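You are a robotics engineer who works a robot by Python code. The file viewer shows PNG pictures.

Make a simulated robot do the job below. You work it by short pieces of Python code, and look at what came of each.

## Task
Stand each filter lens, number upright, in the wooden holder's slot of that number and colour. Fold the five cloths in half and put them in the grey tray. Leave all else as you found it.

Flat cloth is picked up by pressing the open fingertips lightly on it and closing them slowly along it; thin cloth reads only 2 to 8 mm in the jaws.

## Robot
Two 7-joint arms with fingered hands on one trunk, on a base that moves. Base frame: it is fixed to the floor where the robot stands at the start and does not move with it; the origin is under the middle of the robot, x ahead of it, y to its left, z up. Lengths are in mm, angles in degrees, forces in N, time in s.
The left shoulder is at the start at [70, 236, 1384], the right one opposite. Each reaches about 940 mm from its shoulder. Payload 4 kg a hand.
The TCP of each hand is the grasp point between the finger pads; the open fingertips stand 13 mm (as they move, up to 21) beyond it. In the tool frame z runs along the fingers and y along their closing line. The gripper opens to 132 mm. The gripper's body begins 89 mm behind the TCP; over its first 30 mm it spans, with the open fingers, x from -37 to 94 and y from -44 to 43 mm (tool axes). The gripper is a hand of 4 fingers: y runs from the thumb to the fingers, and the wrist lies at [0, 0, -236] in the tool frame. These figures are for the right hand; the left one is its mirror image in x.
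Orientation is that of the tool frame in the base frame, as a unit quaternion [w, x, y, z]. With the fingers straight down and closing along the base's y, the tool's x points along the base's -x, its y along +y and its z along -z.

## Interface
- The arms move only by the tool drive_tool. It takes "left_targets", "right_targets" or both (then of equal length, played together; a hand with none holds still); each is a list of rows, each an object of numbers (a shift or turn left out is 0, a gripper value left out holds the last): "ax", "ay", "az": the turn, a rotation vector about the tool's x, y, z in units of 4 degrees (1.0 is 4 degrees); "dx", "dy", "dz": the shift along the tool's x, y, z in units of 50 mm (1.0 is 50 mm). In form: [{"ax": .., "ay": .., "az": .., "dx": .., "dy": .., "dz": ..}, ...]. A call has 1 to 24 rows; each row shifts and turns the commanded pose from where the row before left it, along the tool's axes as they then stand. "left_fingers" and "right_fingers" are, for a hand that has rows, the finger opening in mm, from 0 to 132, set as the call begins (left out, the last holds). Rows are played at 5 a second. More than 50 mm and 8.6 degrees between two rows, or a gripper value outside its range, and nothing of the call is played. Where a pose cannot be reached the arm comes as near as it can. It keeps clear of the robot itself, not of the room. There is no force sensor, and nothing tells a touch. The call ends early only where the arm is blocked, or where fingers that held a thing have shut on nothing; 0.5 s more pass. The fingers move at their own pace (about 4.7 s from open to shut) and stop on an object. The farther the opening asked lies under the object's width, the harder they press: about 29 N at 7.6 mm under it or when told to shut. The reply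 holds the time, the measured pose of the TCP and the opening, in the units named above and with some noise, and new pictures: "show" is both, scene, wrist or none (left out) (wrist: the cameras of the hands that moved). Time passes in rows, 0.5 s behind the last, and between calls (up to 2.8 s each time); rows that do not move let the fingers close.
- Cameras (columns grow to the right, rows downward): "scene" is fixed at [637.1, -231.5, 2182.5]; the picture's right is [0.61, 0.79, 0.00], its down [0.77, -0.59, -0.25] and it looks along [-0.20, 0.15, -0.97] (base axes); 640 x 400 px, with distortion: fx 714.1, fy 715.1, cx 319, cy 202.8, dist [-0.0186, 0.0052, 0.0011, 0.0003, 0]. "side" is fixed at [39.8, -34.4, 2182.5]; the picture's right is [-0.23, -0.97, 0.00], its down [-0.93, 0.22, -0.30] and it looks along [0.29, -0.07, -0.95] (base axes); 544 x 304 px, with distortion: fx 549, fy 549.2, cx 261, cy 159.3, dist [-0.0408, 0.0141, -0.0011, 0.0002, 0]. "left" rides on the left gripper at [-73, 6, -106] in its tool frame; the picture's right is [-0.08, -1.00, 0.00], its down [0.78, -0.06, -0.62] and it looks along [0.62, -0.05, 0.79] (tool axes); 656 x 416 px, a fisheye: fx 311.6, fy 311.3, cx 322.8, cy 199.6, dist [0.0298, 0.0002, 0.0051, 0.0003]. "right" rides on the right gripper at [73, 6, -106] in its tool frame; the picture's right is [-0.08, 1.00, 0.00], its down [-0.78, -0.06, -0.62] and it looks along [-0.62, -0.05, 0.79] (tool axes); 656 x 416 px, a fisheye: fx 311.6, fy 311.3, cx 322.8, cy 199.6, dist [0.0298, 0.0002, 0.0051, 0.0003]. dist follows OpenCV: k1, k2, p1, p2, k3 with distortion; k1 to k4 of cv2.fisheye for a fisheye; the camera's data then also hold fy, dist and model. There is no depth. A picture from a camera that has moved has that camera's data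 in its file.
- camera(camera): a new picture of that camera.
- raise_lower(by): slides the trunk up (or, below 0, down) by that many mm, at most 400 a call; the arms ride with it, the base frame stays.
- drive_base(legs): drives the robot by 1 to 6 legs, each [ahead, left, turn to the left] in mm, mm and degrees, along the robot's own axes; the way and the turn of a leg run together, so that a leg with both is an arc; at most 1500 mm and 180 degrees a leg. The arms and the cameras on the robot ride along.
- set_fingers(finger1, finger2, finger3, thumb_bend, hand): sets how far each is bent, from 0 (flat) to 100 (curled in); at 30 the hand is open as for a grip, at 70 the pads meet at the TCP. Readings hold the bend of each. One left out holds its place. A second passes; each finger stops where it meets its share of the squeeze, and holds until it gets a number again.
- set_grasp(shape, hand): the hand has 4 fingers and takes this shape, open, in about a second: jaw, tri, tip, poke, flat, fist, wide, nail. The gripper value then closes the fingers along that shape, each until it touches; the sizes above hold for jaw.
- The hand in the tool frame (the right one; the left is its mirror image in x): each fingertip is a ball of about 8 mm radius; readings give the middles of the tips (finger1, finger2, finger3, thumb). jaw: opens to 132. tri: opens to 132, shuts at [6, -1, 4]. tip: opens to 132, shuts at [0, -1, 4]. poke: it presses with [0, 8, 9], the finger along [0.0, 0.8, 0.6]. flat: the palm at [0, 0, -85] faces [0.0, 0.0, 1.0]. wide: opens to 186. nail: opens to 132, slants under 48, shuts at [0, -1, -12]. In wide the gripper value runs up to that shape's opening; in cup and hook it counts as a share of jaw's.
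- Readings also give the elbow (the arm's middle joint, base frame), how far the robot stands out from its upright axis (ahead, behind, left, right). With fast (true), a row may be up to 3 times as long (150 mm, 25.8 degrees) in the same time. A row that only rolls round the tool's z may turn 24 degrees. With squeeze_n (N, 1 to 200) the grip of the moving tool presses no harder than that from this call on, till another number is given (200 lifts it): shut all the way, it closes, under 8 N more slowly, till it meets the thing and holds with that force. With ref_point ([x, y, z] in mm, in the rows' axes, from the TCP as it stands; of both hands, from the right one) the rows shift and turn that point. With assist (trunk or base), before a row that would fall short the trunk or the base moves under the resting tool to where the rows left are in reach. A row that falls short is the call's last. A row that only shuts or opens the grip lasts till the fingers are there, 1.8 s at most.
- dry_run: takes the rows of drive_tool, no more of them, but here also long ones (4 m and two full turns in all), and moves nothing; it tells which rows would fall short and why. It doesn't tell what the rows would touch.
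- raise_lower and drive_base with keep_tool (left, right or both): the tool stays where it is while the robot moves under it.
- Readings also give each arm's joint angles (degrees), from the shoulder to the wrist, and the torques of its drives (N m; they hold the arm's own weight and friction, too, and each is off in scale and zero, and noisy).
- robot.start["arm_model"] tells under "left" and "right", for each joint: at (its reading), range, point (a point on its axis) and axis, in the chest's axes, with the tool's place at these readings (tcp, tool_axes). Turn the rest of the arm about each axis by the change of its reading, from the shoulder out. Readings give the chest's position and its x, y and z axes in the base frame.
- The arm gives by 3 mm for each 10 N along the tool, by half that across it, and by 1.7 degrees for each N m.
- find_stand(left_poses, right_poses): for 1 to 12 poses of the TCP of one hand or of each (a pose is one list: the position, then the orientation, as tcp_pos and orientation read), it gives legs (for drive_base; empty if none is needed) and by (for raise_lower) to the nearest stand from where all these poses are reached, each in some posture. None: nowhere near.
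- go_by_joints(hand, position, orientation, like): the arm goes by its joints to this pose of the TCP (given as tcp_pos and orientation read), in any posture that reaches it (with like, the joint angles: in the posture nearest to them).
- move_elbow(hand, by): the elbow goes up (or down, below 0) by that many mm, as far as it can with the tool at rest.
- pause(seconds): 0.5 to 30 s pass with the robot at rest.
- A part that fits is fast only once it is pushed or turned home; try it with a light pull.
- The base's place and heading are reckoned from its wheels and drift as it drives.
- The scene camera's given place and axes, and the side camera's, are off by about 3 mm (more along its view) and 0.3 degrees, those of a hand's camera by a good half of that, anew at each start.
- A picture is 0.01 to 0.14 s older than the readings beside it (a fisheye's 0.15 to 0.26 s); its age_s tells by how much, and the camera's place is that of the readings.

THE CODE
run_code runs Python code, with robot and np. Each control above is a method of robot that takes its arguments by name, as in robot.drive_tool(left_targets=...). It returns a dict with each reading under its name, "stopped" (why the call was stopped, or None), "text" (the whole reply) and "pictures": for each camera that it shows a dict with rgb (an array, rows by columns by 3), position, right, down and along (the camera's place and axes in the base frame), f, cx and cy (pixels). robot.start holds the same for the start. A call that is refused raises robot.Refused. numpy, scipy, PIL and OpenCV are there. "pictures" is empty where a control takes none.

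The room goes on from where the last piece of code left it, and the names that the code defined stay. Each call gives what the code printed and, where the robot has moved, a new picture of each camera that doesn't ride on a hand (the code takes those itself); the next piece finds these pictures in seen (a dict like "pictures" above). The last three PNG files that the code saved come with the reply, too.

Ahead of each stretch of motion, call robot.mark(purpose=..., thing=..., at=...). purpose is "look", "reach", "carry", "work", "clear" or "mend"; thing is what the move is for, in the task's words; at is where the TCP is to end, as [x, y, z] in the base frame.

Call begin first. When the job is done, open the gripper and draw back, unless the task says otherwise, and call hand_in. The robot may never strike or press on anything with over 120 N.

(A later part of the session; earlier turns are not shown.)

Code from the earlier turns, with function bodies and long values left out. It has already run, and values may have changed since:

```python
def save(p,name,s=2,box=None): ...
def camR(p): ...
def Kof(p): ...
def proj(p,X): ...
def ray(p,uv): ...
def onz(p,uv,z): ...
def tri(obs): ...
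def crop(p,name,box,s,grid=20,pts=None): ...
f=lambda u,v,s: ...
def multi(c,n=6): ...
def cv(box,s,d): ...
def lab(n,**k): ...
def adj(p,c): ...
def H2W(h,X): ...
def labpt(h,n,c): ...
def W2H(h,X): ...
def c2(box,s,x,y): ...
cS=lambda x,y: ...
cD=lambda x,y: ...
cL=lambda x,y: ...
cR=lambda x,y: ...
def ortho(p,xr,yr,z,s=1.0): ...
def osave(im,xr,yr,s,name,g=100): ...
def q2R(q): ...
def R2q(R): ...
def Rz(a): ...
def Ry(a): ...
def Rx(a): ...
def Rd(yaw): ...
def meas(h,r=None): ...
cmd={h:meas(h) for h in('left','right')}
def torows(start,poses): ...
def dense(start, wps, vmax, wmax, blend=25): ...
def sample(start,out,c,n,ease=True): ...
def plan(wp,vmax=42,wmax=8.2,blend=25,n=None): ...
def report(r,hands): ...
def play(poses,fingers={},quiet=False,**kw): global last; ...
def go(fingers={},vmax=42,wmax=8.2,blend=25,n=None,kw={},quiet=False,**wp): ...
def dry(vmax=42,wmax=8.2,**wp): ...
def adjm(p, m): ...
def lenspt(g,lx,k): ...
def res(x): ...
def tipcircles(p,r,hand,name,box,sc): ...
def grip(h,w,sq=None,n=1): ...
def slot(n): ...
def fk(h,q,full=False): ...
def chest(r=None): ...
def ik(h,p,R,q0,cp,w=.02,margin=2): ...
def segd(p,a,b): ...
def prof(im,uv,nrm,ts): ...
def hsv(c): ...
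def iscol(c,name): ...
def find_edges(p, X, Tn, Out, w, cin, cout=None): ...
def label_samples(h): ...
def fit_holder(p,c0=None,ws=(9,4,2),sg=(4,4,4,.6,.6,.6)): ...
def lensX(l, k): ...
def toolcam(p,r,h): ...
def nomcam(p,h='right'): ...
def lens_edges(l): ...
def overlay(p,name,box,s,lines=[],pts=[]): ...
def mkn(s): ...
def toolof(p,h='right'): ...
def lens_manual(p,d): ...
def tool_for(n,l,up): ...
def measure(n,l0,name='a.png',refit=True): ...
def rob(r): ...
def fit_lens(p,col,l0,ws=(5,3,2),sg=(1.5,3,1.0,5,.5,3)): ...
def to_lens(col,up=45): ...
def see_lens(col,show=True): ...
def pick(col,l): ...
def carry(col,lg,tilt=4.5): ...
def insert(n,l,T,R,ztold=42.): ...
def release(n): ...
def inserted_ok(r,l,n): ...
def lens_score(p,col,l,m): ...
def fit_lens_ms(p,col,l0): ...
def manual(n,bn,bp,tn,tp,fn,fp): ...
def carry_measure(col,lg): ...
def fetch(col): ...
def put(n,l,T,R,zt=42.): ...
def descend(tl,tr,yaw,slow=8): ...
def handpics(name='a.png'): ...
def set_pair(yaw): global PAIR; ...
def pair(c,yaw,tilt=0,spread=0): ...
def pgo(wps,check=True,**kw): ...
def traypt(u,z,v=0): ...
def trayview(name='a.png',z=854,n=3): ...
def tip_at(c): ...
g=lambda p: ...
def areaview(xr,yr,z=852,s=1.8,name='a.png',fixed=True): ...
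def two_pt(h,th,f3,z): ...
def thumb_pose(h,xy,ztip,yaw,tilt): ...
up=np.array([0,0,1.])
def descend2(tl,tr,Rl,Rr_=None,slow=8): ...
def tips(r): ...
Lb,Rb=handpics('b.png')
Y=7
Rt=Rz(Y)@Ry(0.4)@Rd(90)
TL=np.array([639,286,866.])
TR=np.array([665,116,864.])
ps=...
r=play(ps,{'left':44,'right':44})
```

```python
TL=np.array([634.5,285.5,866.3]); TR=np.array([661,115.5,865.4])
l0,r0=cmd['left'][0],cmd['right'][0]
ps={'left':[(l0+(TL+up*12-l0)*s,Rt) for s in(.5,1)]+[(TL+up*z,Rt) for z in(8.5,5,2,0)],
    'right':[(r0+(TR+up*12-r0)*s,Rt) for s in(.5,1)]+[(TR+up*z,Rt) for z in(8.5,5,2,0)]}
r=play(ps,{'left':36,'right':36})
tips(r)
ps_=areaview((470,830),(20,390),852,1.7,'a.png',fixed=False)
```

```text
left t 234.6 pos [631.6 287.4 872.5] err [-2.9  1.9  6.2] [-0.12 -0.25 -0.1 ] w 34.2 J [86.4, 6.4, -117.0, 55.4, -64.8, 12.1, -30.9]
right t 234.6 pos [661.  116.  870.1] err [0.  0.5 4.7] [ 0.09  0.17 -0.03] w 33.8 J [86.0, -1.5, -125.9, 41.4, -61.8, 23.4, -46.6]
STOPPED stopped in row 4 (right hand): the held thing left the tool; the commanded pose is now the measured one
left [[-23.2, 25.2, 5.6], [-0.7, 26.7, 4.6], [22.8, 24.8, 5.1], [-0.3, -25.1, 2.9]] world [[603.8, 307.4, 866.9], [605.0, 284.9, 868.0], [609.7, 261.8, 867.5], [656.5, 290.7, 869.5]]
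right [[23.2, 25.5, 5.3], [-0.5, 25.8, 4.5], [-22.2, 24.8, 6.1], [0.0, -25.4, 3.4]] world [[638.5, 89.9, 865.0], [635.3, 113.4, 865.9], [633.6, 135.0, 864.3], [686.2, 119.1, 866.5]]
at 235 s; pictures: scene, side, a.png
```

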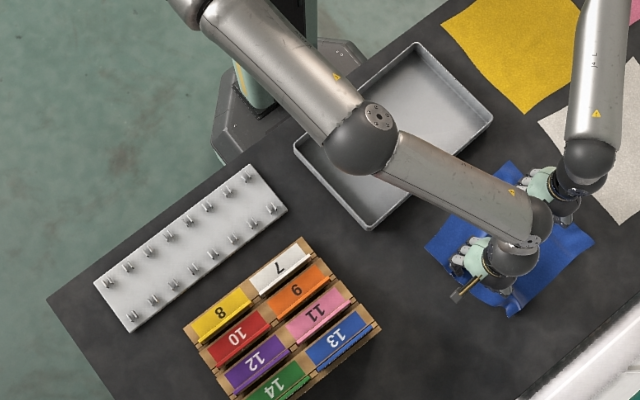

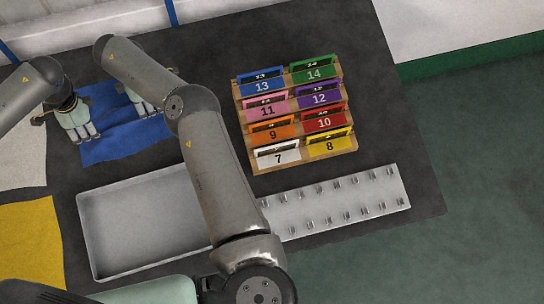

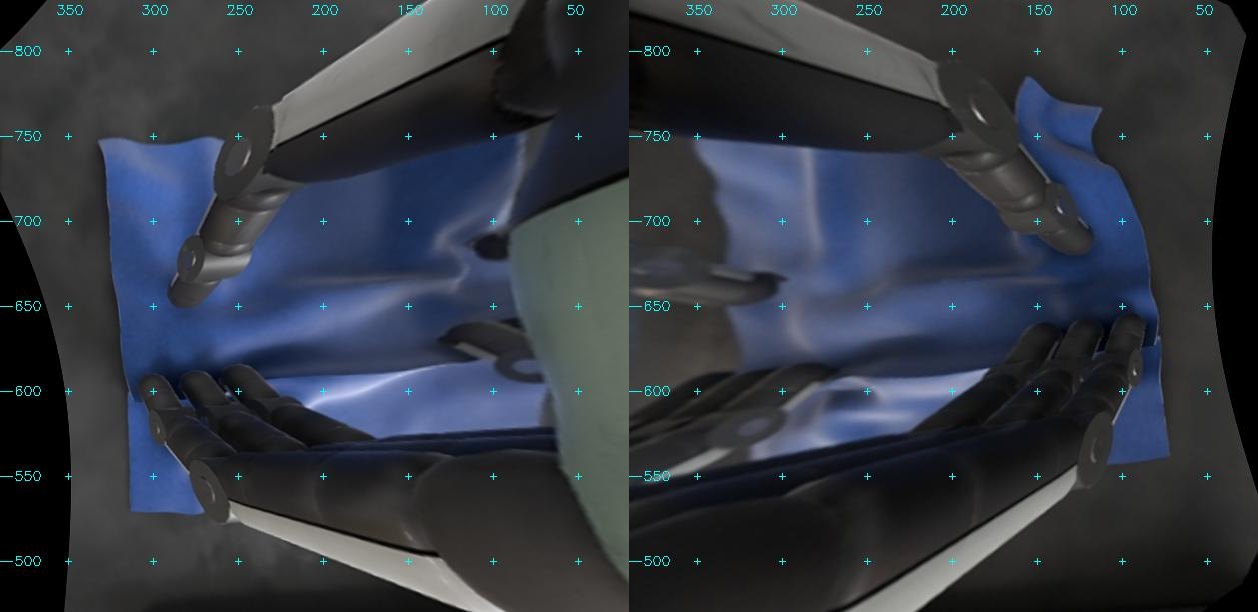

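```python
for h in cmd: cmd[h]=meas(h)
(l0,Rl),(r0,Rr_)=cmd['left'],cmd['right']
r=play({'left':[(l0-up*z,Rl) for z in(2.5,4.8,6.2)],'right':[(r0-up*z,Rr_) for z in(2.5,4.8,6.2)]})
tips(r); print(r['left_joint torques'],r['right_joint torques'])
```

```text
left t 235.7 pos [631.7 287.  868.7] err [ 0.1 -0.4  2.4] [0. 0. 0.] w 36.0 J [85.8, 6.0, -117.2, 54.4, -64.5, 12.3, -31.3]
right t 235.7 pos [661.1 116.2 866.3] err [0.1 0.2 2.4] [0. 0. 0.] w 36.4 J [85.4, -2.0, -126.4, 40.2, -61.4, 23.7, -46.9]
left [[-22.0, 25.6, 4.6], [-0.7, 26.7, 4.6], [22.7, 25.5, 4.3], [0.4, -26.3, 2.7]] world [[603.6, 305.8, 864.1], [605.1, 284.5, 864.2], [609.1, 261.4, 864.5], [657.9, 289.8, 865.9]]
right [[23.5, 25.8, 5.2], [-0.5, 25.8, 4.5], [-23.5, 26.2, 4.7], [-0.4, -27.0, 3.3]] world [[638.3, 89.7, 861.3], [635.4, 113.6, 862.1], [632.2, 136.4, 861.9], [687.8, 119.9, 862.7]]
[25.89, 1.41, 2.65, -3.44, -0.01, 0.21, 0.12] [21.57, -1.11, 3.15, -3.01, -0.06, -0.11, 0.11]
at 236 s; pictures: scene, side
```

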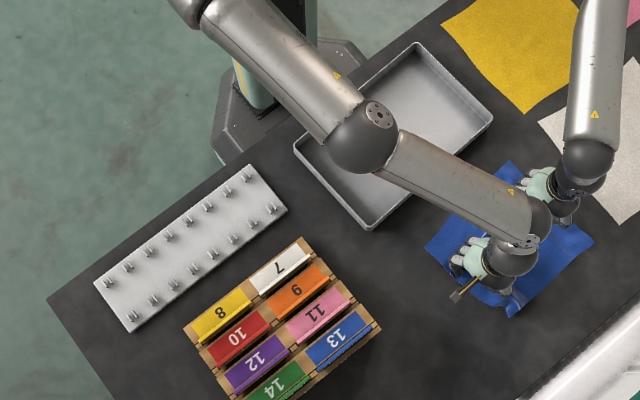

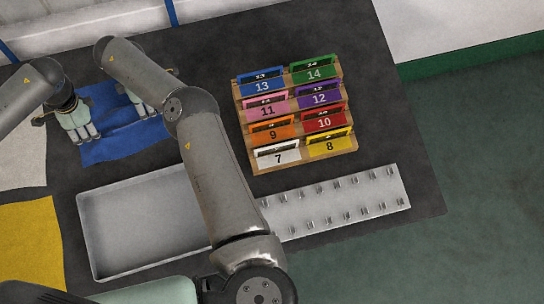

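```python
robot.mark(purpose='work',thing='blue cloth',at=[float(v) for v in cmd['left'][0]])
r=play({h:[cmd[h]]*2 for h in cmd},{'left':12,'right':12},squeeze_n=25)
tips(r); print(r['left_bend'],r['right_bend'])
ps_=areaview((470,830),(20,390),852,1.7,'a.png',fixed=False)
Lb,Rb=handpics('b.png')
```

```text
left t 237.2 pos [631.4 286.7 868.2] err [-0.2 -0.7  1.9] [0. 0. 0.] w 8.6 J [85.8, 6.0, -117.2, 54.5, -64.4, 12.1, -31.2]
right t 237.2 pos [661.4 115.4 866.9] err [ 0.4 -0.6  3. ] [0. 0. 0.] w 7.9 J [85.5, -1.9, -126.3, 40.3, -61.4, 23.6, -46.8]
left [[-22.9, 6.6, 3.6], [0.3, 12.4, 4.8], [23.3, 7.4, 3.3], [-0.2, -3.6, -2.2]] world [[622.1, 308.6, 864.6], [619.1, 284.9, 863.4], [626.8, 262.7, 865.0], [635.0, 287.3, 870.4]]
right [[23.3, 5.7, 2.5], [0.2, 10.3, 4.1], [-22.7, 5.7, 2.6], [0.3, -2.0, -3.2]] world [[658.5, 91.6, 864.4], [651.2, 114.0, 862.9], [653.0, 137.2, 864.4], [663.5, 115.3, 870.1]]
[71.0, 68.0, 71.0, 73.0] [72.0, 69.0, 71.0, 73.0]
at 238 s; pictures: scene, side, a.png, b.png
```

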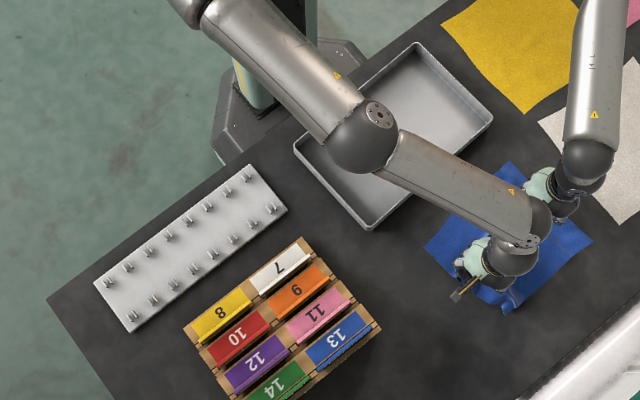

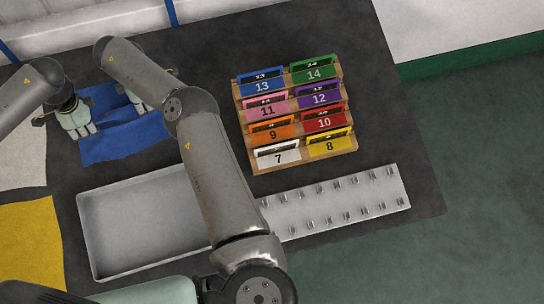

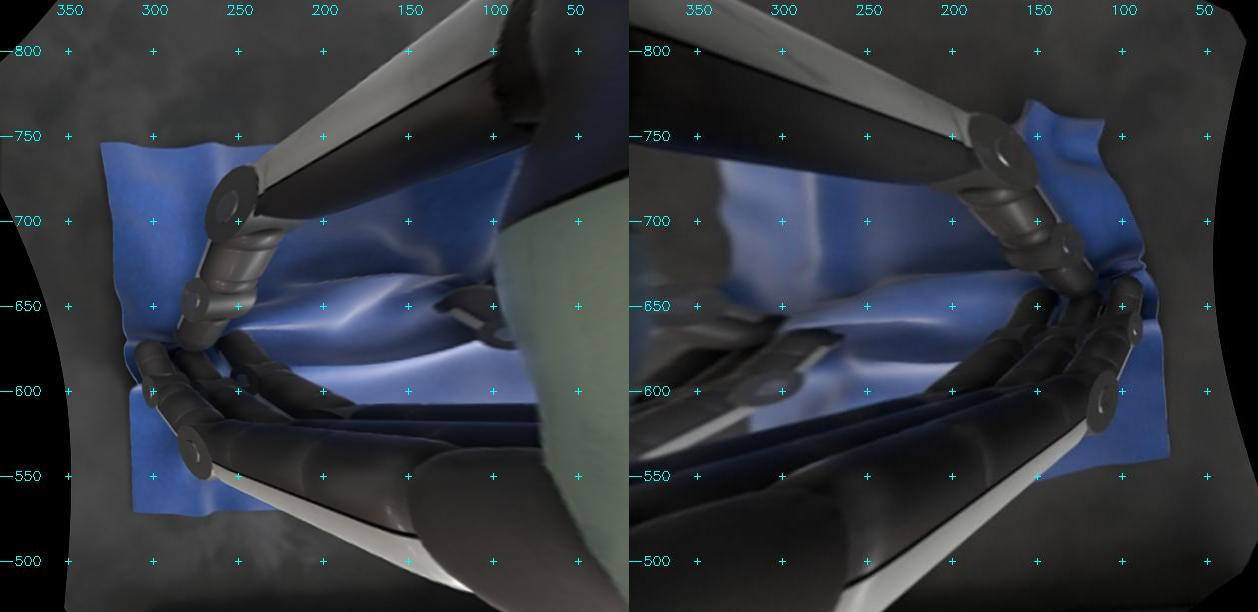

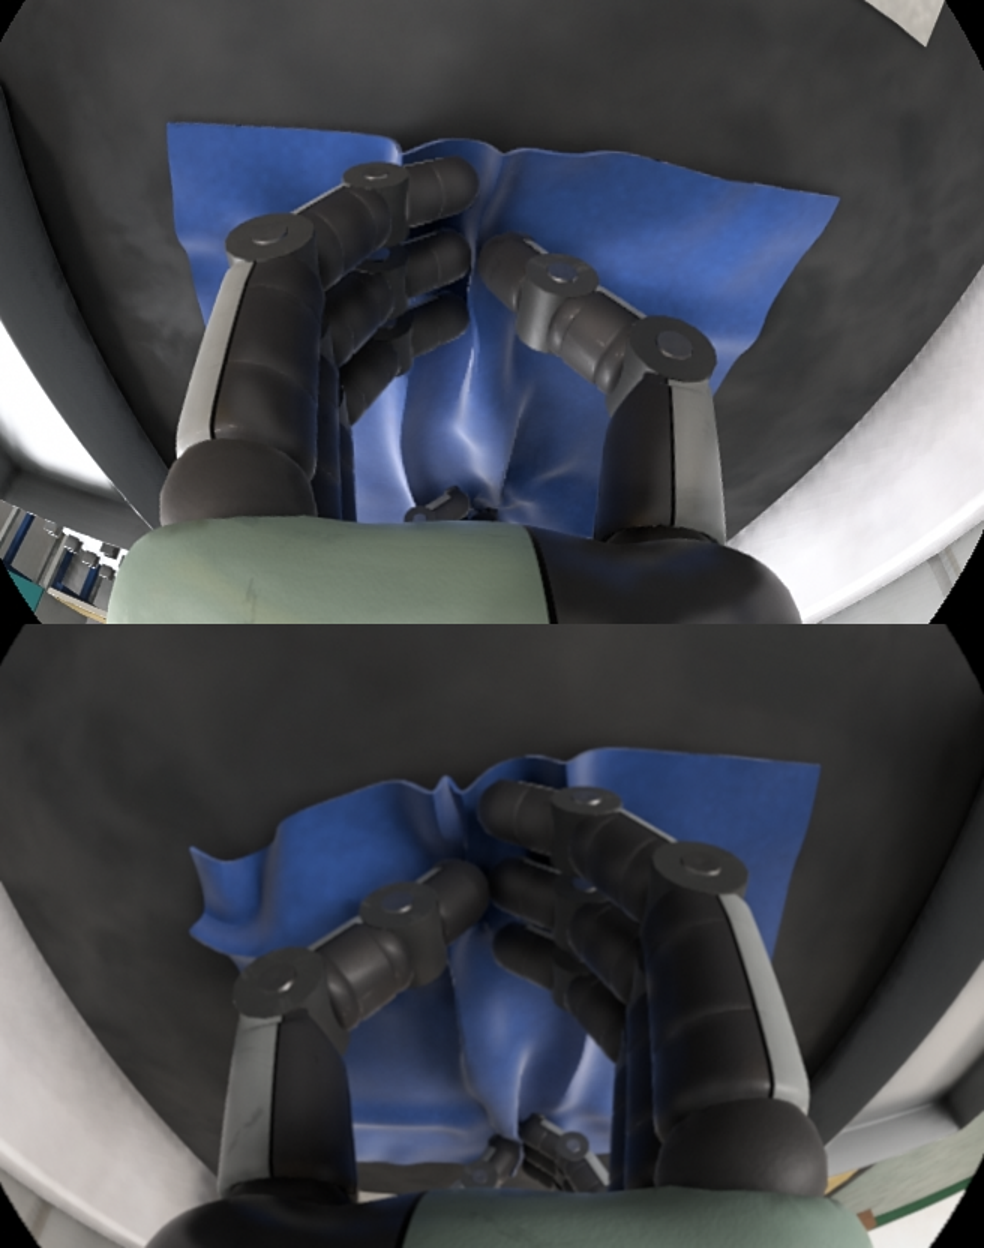

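```python
robot.mark(purpose='mend',thing='blue cloth',at=[float(v) for v in cmd['left'][0]])
for h in('left','right'):
    r=robot.set_fingers(thumb_bend=58,hand=h); last=r
    print(r['time_s'],r[h+'_bend'],r[h+'_fingertips'])
tips(r); report(r,cmd.keys())
ps_=areaview((470,830),(20,390),852,1.7,'a.png',fixed=False)
Lb,Rb=handpics('b.png')
```

```text
238.9 [69.0, 69.0, 70.0, 58.0] [[-22.5, 8.9, 4.0], [0.2, 9.5, 4.2], [22.9, 8.6, 4.8], [0.0, -27.2, 3.3]]
239.8 [70.0, 70.0, 69.0, 58.0] [[23.1, 9.0, 4.1], [-0.5, 7.6, 3.7], [-22.0, 10.1, 5.2], [0.2, -27.7, 3.2]]
left [[-23.0, 10.3, 4.7], [0.2, 9.5, 4.2], [22.9, 8.6, 4.8], [0.0, -27.2, 3.3]] world [[618.3, 308.4, 863.4], [621.9, 285.5, 864.0], [625.5, 263.0, 863.5], [658.3, 290.0, 864.9]]
right [[23.1, 9.0, 4.1], [-0.5, 7.6, 3.7], [-22.0, 10.1, 5.2], [0.2, -27.7, 3.2]] world [[653.9, 93.0, 862.0], [652.5, 116.6, 862.5], [647.4, 137.6, 861.0], [687.6, 120.2, 862.6]]
left t 239.8 pos [631.3 286.8 868.2] err [-0.3 -0.6  1.9] [-0.08 -0.09 -0.09] w 29.2 J [85.8, 6.0, -117.2, 54.6, -64.4, 12.0, -31.2]
right t 239.8 pos [660.1 117.  866.1] err [-0.9  1.   2.2] [0. 0. 0.] w 28.4 J [85.4, -2.1, -126.4, 40.2, -61.5, 23.7, -46.8]
at 240 s; pictures: scene, side, a.png, b.png
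```

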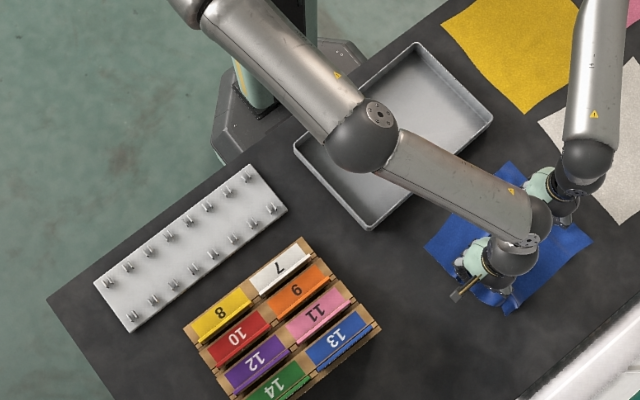

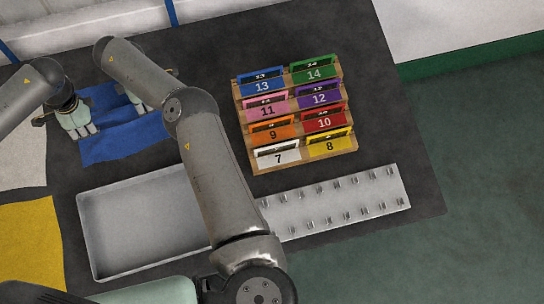

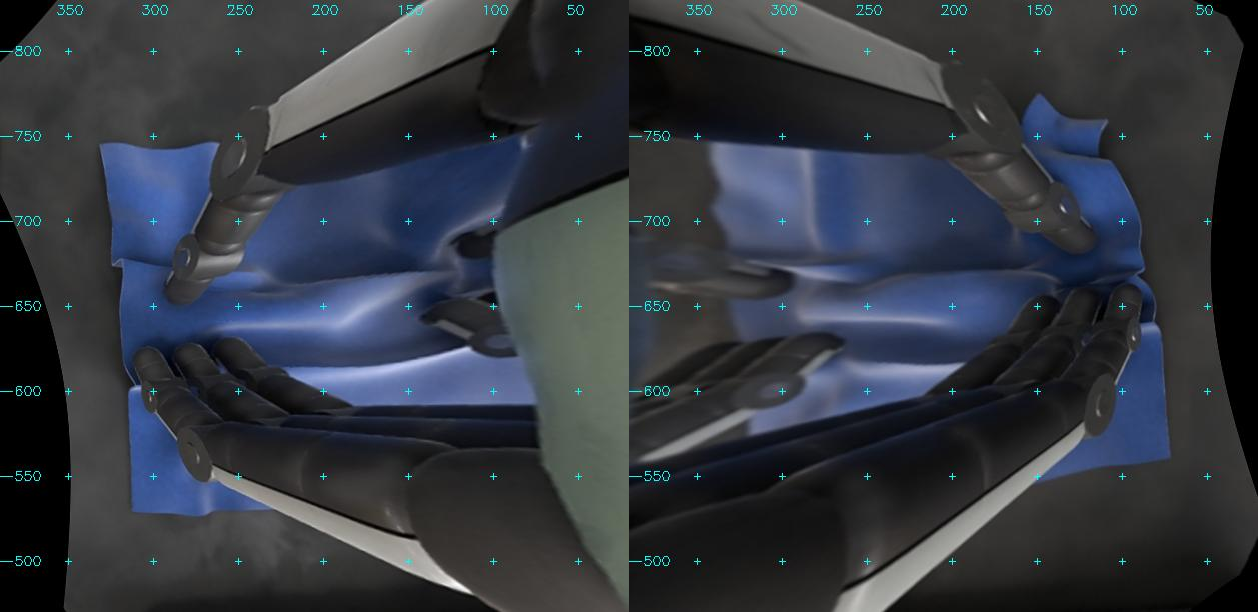

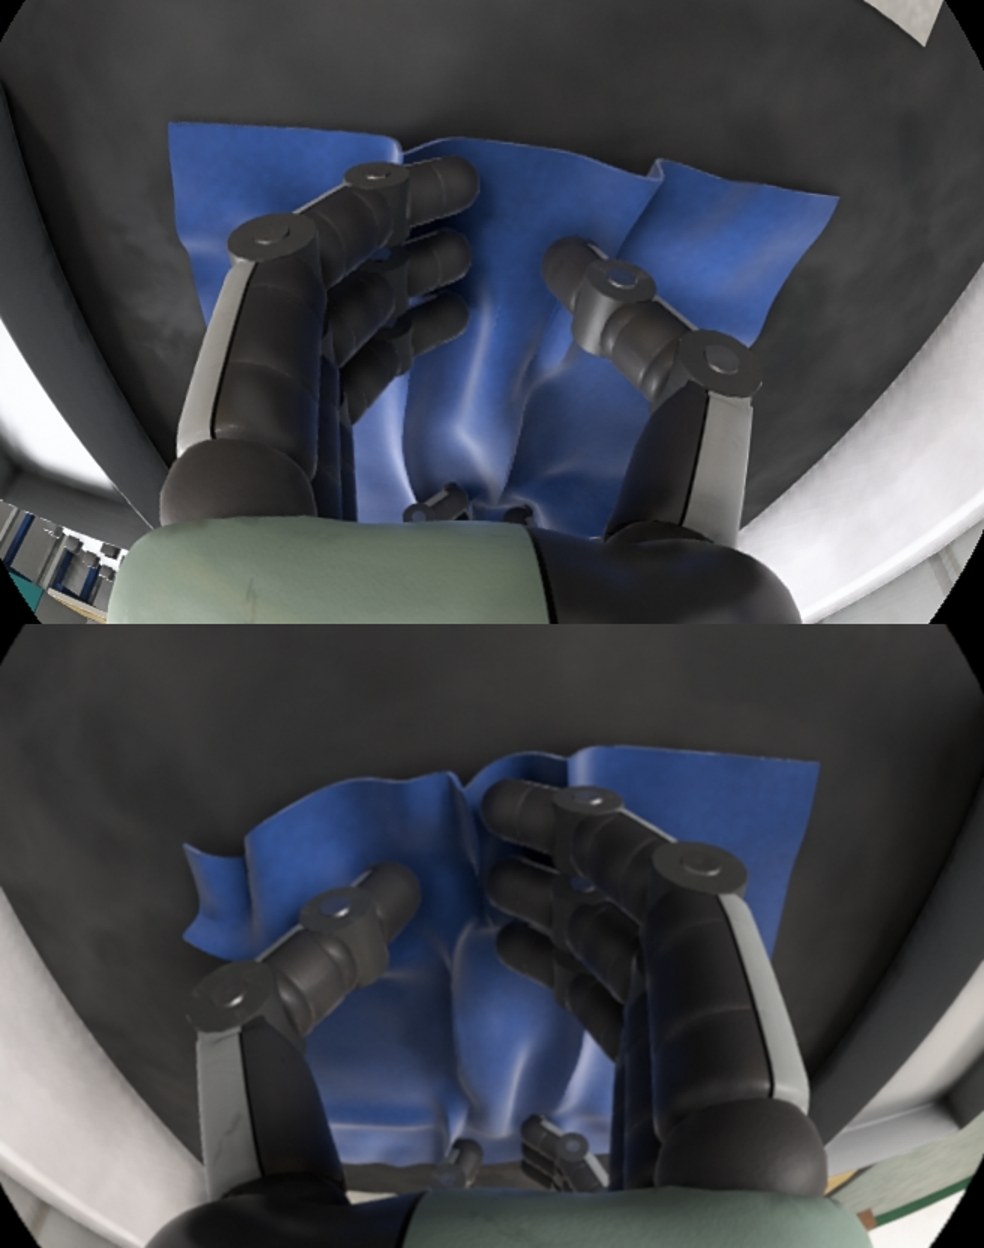

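```python
Y=8; Rt=Rz(Y)@Ry(0.5)@Rd(90)
TL=np.array([636.5,286,864.0]); TR=np.array([667.5,116,861.8])
robot.mark(purpose='mend',thing='blue cloth',at=[float(v) for v in TL])
(l0,Rl),(r0,Rr_)=cmd['left'],cmd['right']
r=play({'left':[(l0+up*z,Rl) for z in(6,14,19)],'right':[(r0+up*z,Rr_) for z in(6,14,19)]},quiet=True)
l0,r0=cmd['left'][0],cmd['right'][0]
ps={'left':[(l0+(TL+up*21-l0)*s,Rt) for s in(.3,.7,1)]+[(TL+up*z,Rt) for z in(18,13,8,4.5,2,0)],
    'right':[(r0+(TR+up*21-r0)*s,Rt) for s in(.3,.7,1)]+[(TR+up*z,Rt) for z in(18,13,8,4.5,2,0)]}
r=play(ps,{'left':52,'right':52})
tips(r); print(r['left_bend'],r['right_bend']); print(r['left_joint torques'],r['right_joint torques'])
ps_=areaview((470,830),(20,390),852,1.7,'a.png',fixed=False)
Lb,Rb=handpics('b.png')
```

```text
left t 243.9 pos [639.1 284.7 868.4] err [ 2.6 -1.3  4.4] [ 0.2   0.   -0.14] w 51.8 J [85.2, 3.4, -117.9, 49.2, -65.2, 14.3, -32.5]
right t 243.9 pos [668.2 115.4 865.7] err [ 0.7 -0.6  3.9] [-0.04 -0.1   0.03] w 51.8 J [84.6, -4.1, -128.7, 35.6, -61.0, 26.6, -49.1]
left [[-23.1, 33.8, 4.8], [0.4, 33.2, 4.7], [23.2, 33.8, 4.9], [0.4, -36.6, 4.3]] world [[602.4, 303.0, 864.0], [606.2, 279.8, 864.0], [608.8, 257.1, 863.7], [675.4, 289.3, 863.8]]
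right [[22.6, 34.1, 5.5], [0.3, 32.9, 5.0], [-23.2, 34.4, 5.0], [-0.3, -34.8, 2.7]] world [[637.6, 88.2, 860.5], [635.6, 110.5, 860.9], [630.9, 133.6, 860.9], [702.6, 120.6, 862.8]]
[54.0, 55.0, 54.0, 54.0] [55.0, 55.0, 55.0, 54.0]
[22.95, 1.02, 1.96, -2.7, -0.07, 0.24, 0.17] [19.25, -0.83, 2.2, -2.51, -0.3, -0.03, 0.12]
at 244 s; pictures: scene, side, a.png, b.png
```

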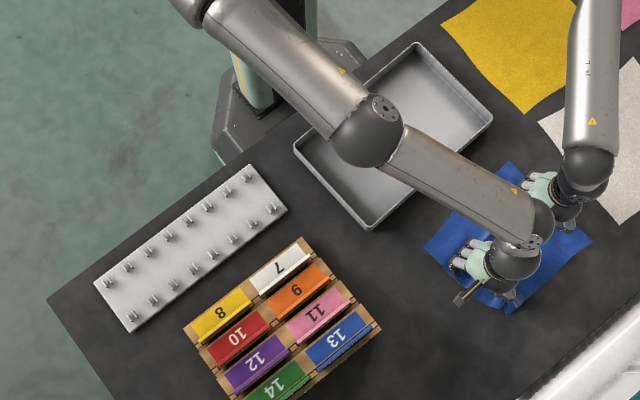

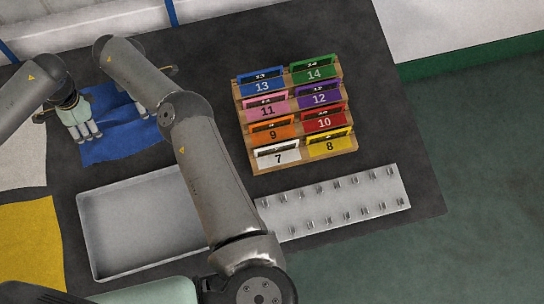

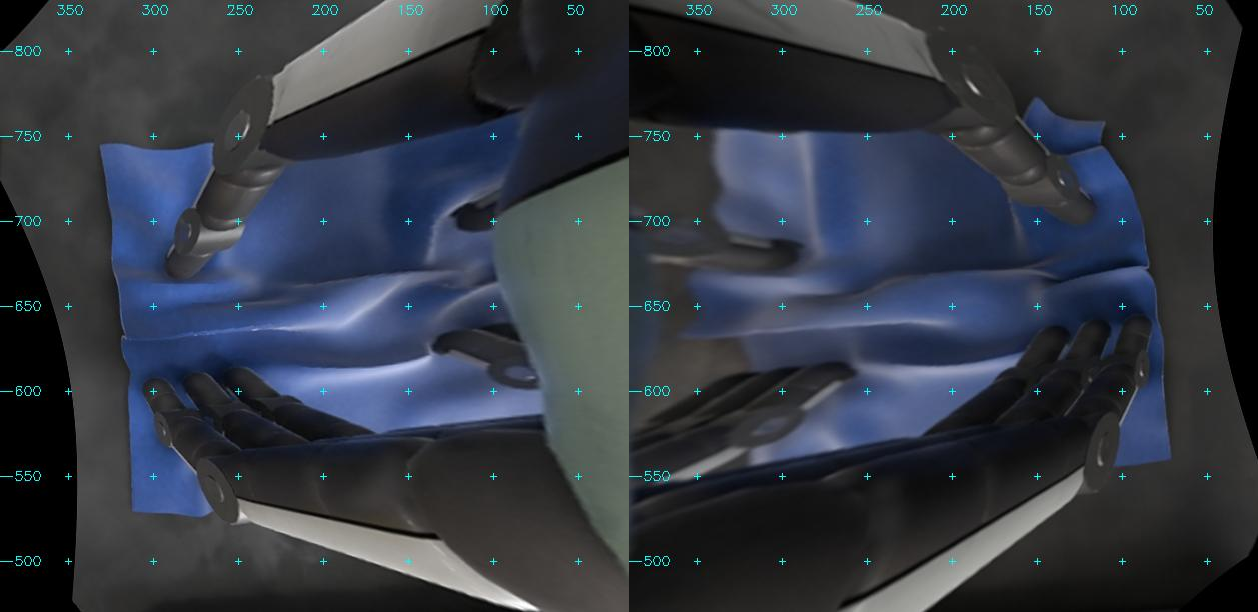

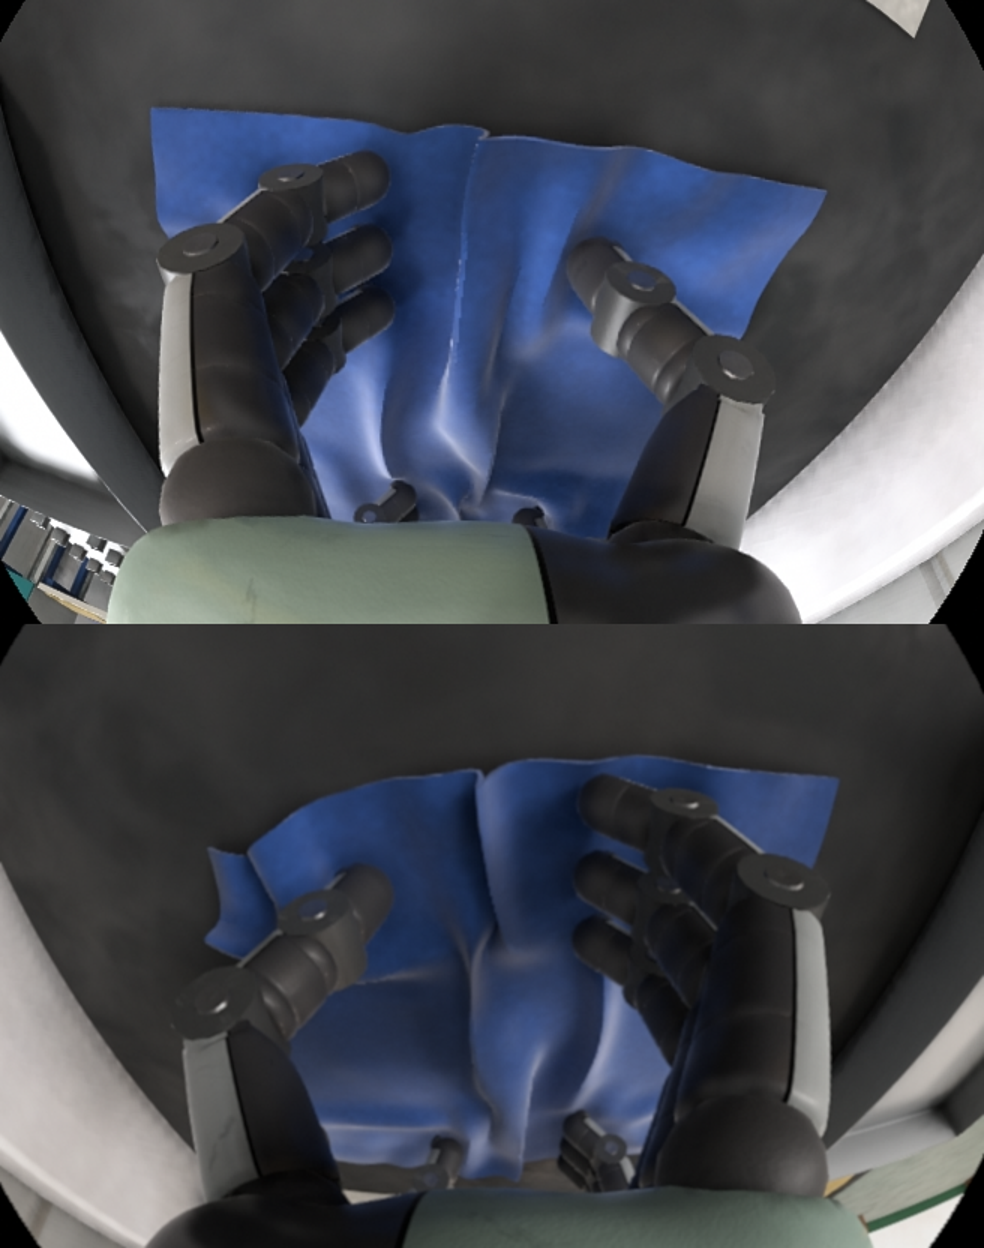

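```python
robot.mark(purpose='work',thing='blue cloth',at=[float(v) for v in cmd['left'][0]])
for h in('left','right'):
    r=robot.set_fingers(finger1=64,finger2=64,finger3=64,thumb_bend=64,hand=h); last=r
    print(r['time_s'],r[h+'_bend'],r[h+'_fingertips'])
tips(r); report(r,cmd.keys())
ps_=areaview((470,830),(20,390),852,1.7,'a.png',fixed=False)
Lb,Rb=handpics('b.png')
```

```text
245.2 [63.0, 64.0, 59.0, 63.0] [[-23.9, 19.5, 5.9], [0.0, 18.9, 6.8], [22.6, 26.1, 7.2], [0.0, -20.6, 4.1]]
246.4 [58.0, 64.0, 64.0, 64.0] [[23.1, 26.6, 6.1], [-0.5, 19.3, 5.3], [-23.0, 18.2, 4.2], [-0.4, -18.9, 3.3]]
left [[-22.8, 17.9, 6.1], [0.0, 18.9, 6.8], [22.6, 25.6, 6.5], [0.0, -20.6, 4.1]] world [[615.5, 304.0, 863.4], [617.4, 281.3, 862.8], [613.8, 258.0, 863.2], [656.6, 286.5, 864.7]]
right [[23.1, 26.6, 6.1], [-0.5, 19.3, 5.3], [-23.0, 18.2, 4.2], [-0.4, -18.9, 3.3]] world [[640.5, 88.3, 860.8], [644.6, 112.7, 861.4], [642.7, 135.1, 862.4], [682.5, 117.7, 862.6]]
left t 246.4 pos [636.3 283.8 869.2] err [-0.2 -2.2  5.2] [-0.25  0.54 -0.46] w 30.6 J [85.1, 3.2, -118.0, 48.6, -65.3, 15.3, -33.1]
right t 246.4 pos [663.9 114.8 866.3] err [-3.6 -1.2  4.5] [-0.33  0.61 -0.3 ] w 36.7 J [84.3, -5.1, -129.7, 34.0, -61.7, 28.3, -49.3]
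at 246 s; pictures: scene, side, a.png, b.png
```

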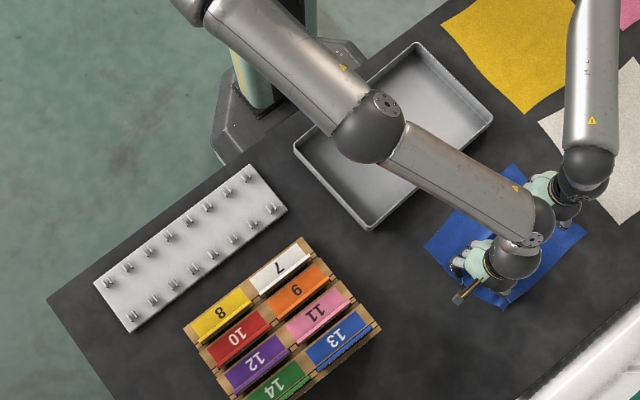

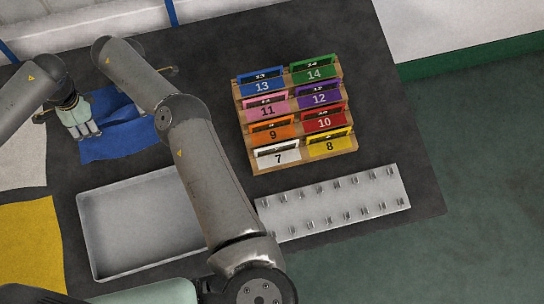

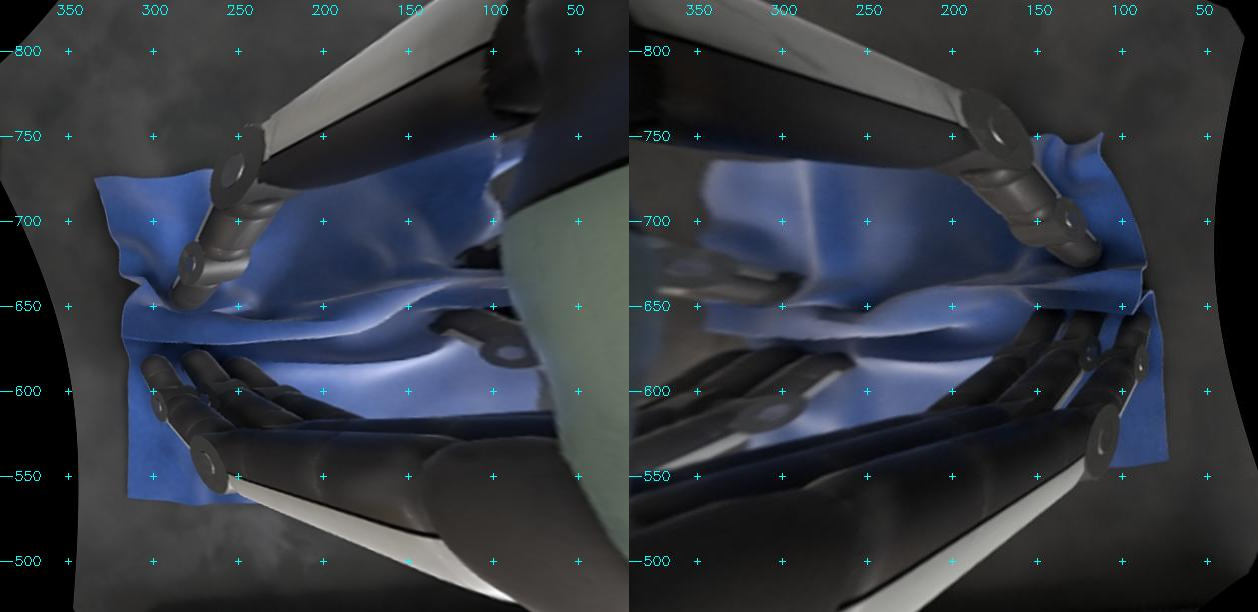

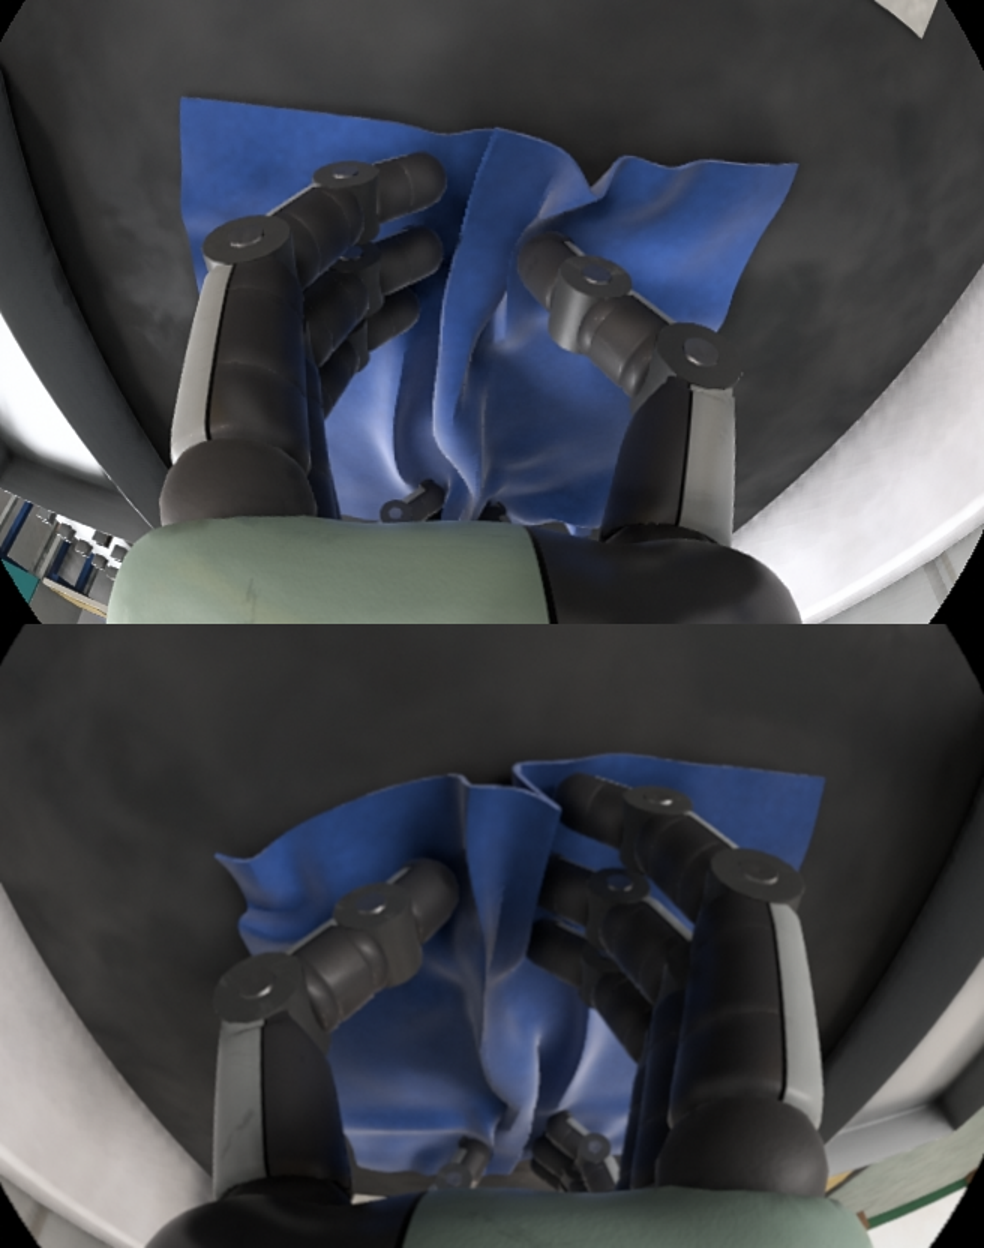

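```python
r=play({'left':[(cmd['left'][0]+up*2.9,cmd['left'][1])],'right':[(cmd['right'][0]+up*2.3,cmd['right'][1])]})
tips(r)
for h in('left','right'):
    r=robot.set_fingers(finger1=70,finger2=71,finger3=70,thumb_bend=70,hand=h); last=r
    print(r['time_s'],r[h+'_bend'],r[h+'_fingertips'])
tips(r); report(r,cmd.keys())
ps_=areaview((470,830),(20,390),852,1.7,'a.png',fixed=False)
Lb,Rb=handpics('b.png')
```

```text
left t 246.8 pos [637.2 283.8 869.2] err [ 0.7 -2.2  2.3] [-0.17  0.63 -0.46] w 29.9 J [85.2, 3.3, -117.9, 48.9, -65.4, 15.1, -32.9]
right t 246.8 pos [665.  114.5 866.5] err [-2.5 -1.5  2.4] [-0.33  0.61 -0.13] w 35.3 J [84.6, -4.7, -129.3, 34.8, -61.8, 27.8, -49.2]
left [[-22.8, 17.9, 6.1], [0.0, 18.9, 6.8], [22.7, 23.1, 5.3], [-0.3, -19.9, 4.3]] world [[616.3, 304.0, 863.4], [618.3, 281.3, 862.8], [617.2, 258.2, 864.4], [656.8, 286.7, 864.5]]
right [[22.8, 25.9, 5.8], [-0.5, 19.3, 5.3], [-23.0, 18.2, 4.2], [-0.4, -18.9, 3.3]] world [[642.4, 88.3, 861.3], [645.7, 112.3, 861.6], [643.7, 134.8, 862.6], [683.6, 117.5, 862.8]]
247.7 [70.0, 71.0, 64.0, 69.0] [[-22.6, 7.7, 4.8], [-0.3, 6.7, 3.9], [23.2, 15.1, 7.5], [1.0, -10.9, 4.0]]
248.9 [62.0, 70.0, 70.0, 70.0] [[23.0, 18.8, 8.1], [0.4, 7.5, 4.2], [-22.7, 8.8, 5.2], [0.4, -11.1, 4.2]]
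left [[-22.6, 7.7, 4.8], [-0.3, 6.7, 3.9], [22.7, 9.4, 6.6], [0.0, -10.9, 4.3]] world [[626.9, 305.2, 864.9], [630.9, 283.2, 865.8], [631.3, 260.0, 863.0], [648.4, 285.3, 865.2]]
right [[23.0, 18.8, 8.1], [0.4, 7.5, 4.2], [-22.7, 8.8, 5.2], [0.4, -11.1, 4.2]] world [[648.6, 89.4, 860.6], [656.8, 113.4, 864.2], [652.4, 136.1, 863.1], [675.3, 115.9, 863.8]]
left t 248.9 pos [637.6 283.8 869.6] err [ 1.1 -2.2  2.7] [ 0.11  0.08 -0.3 ] w 14.8 J [85.3, 3.5, -117.8, 49.4, -65.3, 14.4, -32.5]
right t 248.9 pos [664.3 114.8 868.2] err [-3.2 -1.2  4.1] [-0.33  0.61 -0.3 ] w 23.0 J [84.7, -4.7, -129.2, 35.0, -61.9, 27.8, -49.1]
at 249 s; pictures: scene, side, a.png, b.png
```

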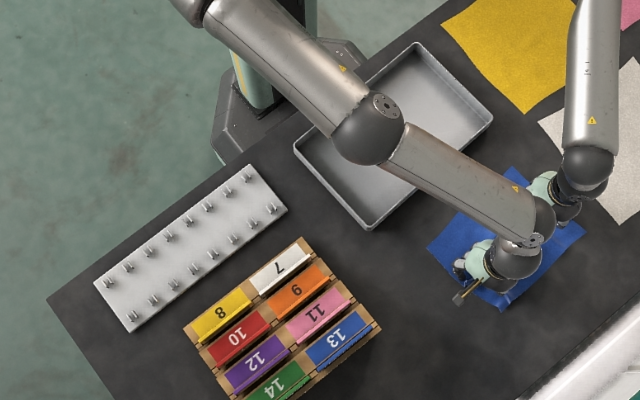

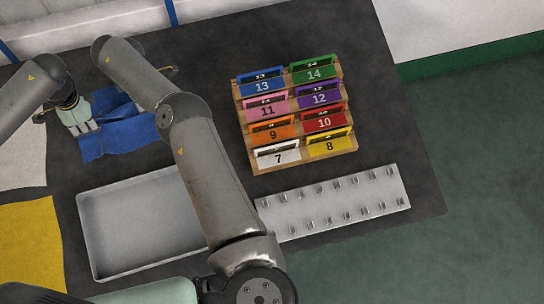

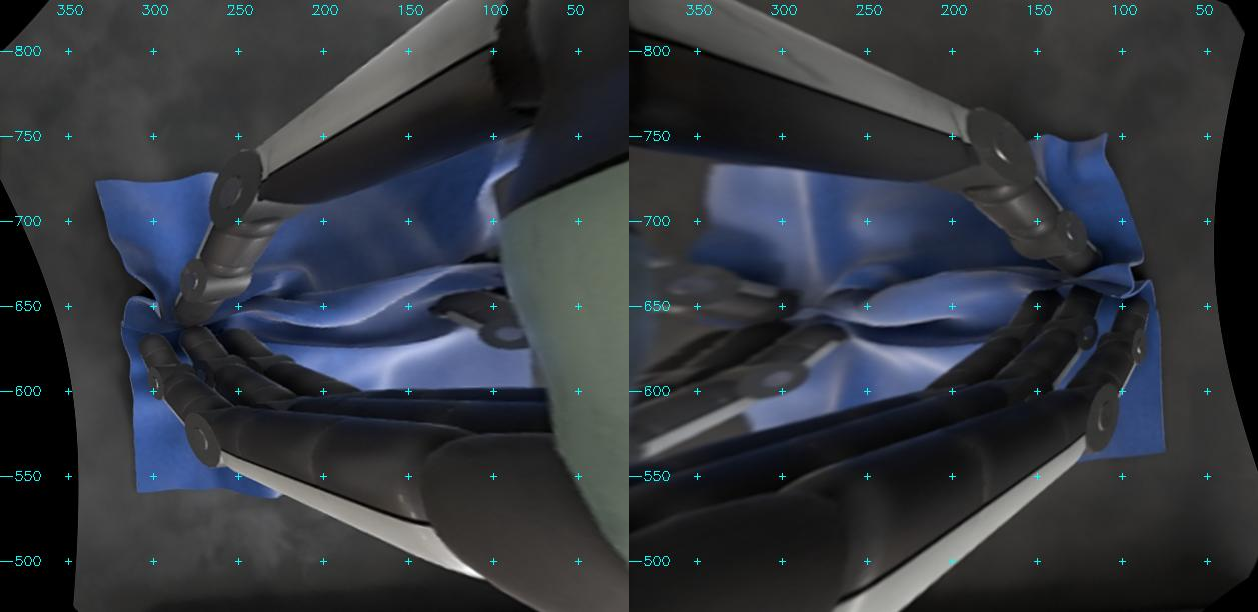

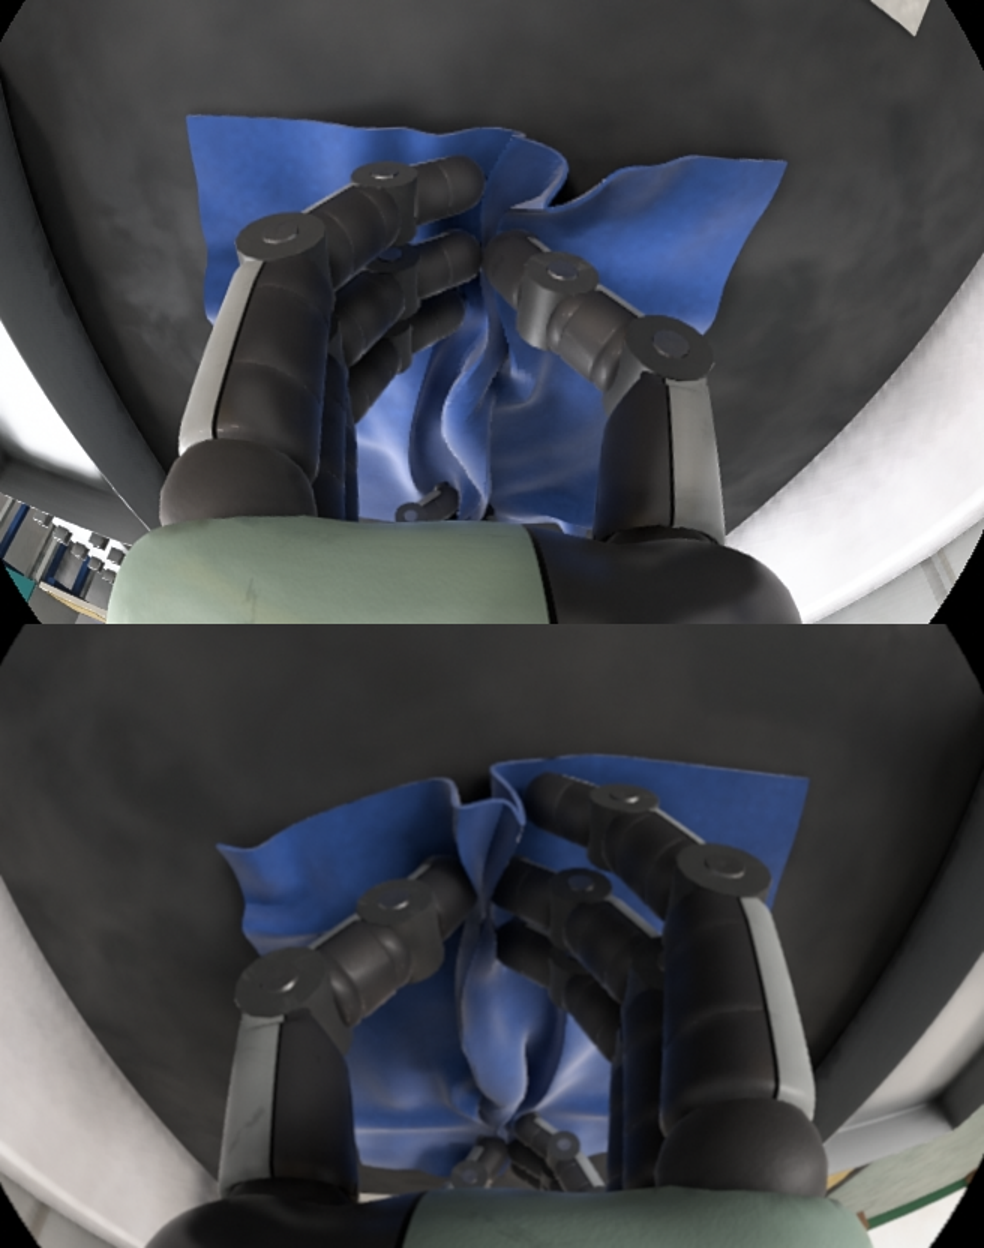

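```python
for h in('left','right'):
    r=robot.set_fingers(finger1=72,finger2=75,finger3=72,thumb_bend=73,hand=h); last=r
    print(r['time_s'],r[h+'_bend'],r[h+'_fingertips'])
robot.mark(purpose='work',thing='blue cloth',at=[float(v) for v in cmd['left'][0]+up*150])
r=play({h:[(cmd[h][0]+up*z,cmd[h][1]) for z in(5,13,24,33,38)] for h in cmd})
tips(r); print(r['left_bend'],r['right_bend'])
ps_=areaview((470,830),(20,390),852,1.7,'a.png',fixed=False)
Lb,Rb=handpics('b.png')
```

```text
249.8 [72.0, 71.0, 71.0, 69.0] [[-22.8, 4.1, 2.7], [0.5, 7.1, 2.9], [23.1, 6.1, 4.1], [-0.3, -9.6, 3.7]]
250.9 [72.0, 70.0, 72.0, 70.0] [[23.3, 5.0, 2.7], [-0.2, 8.7, 4.0], [-22.9, 4.9, 2.9], [-0.2, -9.5, 3.1]]
left t 252.4 pos [638.6 283.7 905.2] err [ 2.1 -2.3  0.3] [ 0.19  0.16 -0.14] w 11.9 J [89.1, 5.7, -115.6, 54.6, -68.4, 13.9, -30.9]
right t 252.4 pos [667.  114.9 902.9] err [-0.5 -1.1  0.8] [0.11 0.08 0.03] w 11.5 J [89.5, -0.8, -125.0, 43.2, -64.2, 24.6, -47.9]
left [[-22.8, 4.1, 2.7], [0.5, 7.1, 2.9], [23.7, 5.4, 2.2], [-0.3, -9.6, 3.7]] world [[631.4, 305.7, 902.6], [631.6, 282.2, 902.4], [636.5, 259.5, 903.0], [648.0, 285.3, 901.4]]
right [[22.8, 3.3, 3.2], [-0.2, 8.7, 4.0], [-22.9, 4.9, 2.9], [-0.2, -9.5, 3.1]] world [[666.9, 91.9, 899.7], [658.3, 113.9, 899.0], [658.9, 136.9, 900.1], [676.3, 116.4, 899.7]]
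[72.0, 71.0, 72.0, 69.0] [72.0, 70.0, 72.0, 69.0]
at 252 s; pictures: scene, side, a.png, b.png
```

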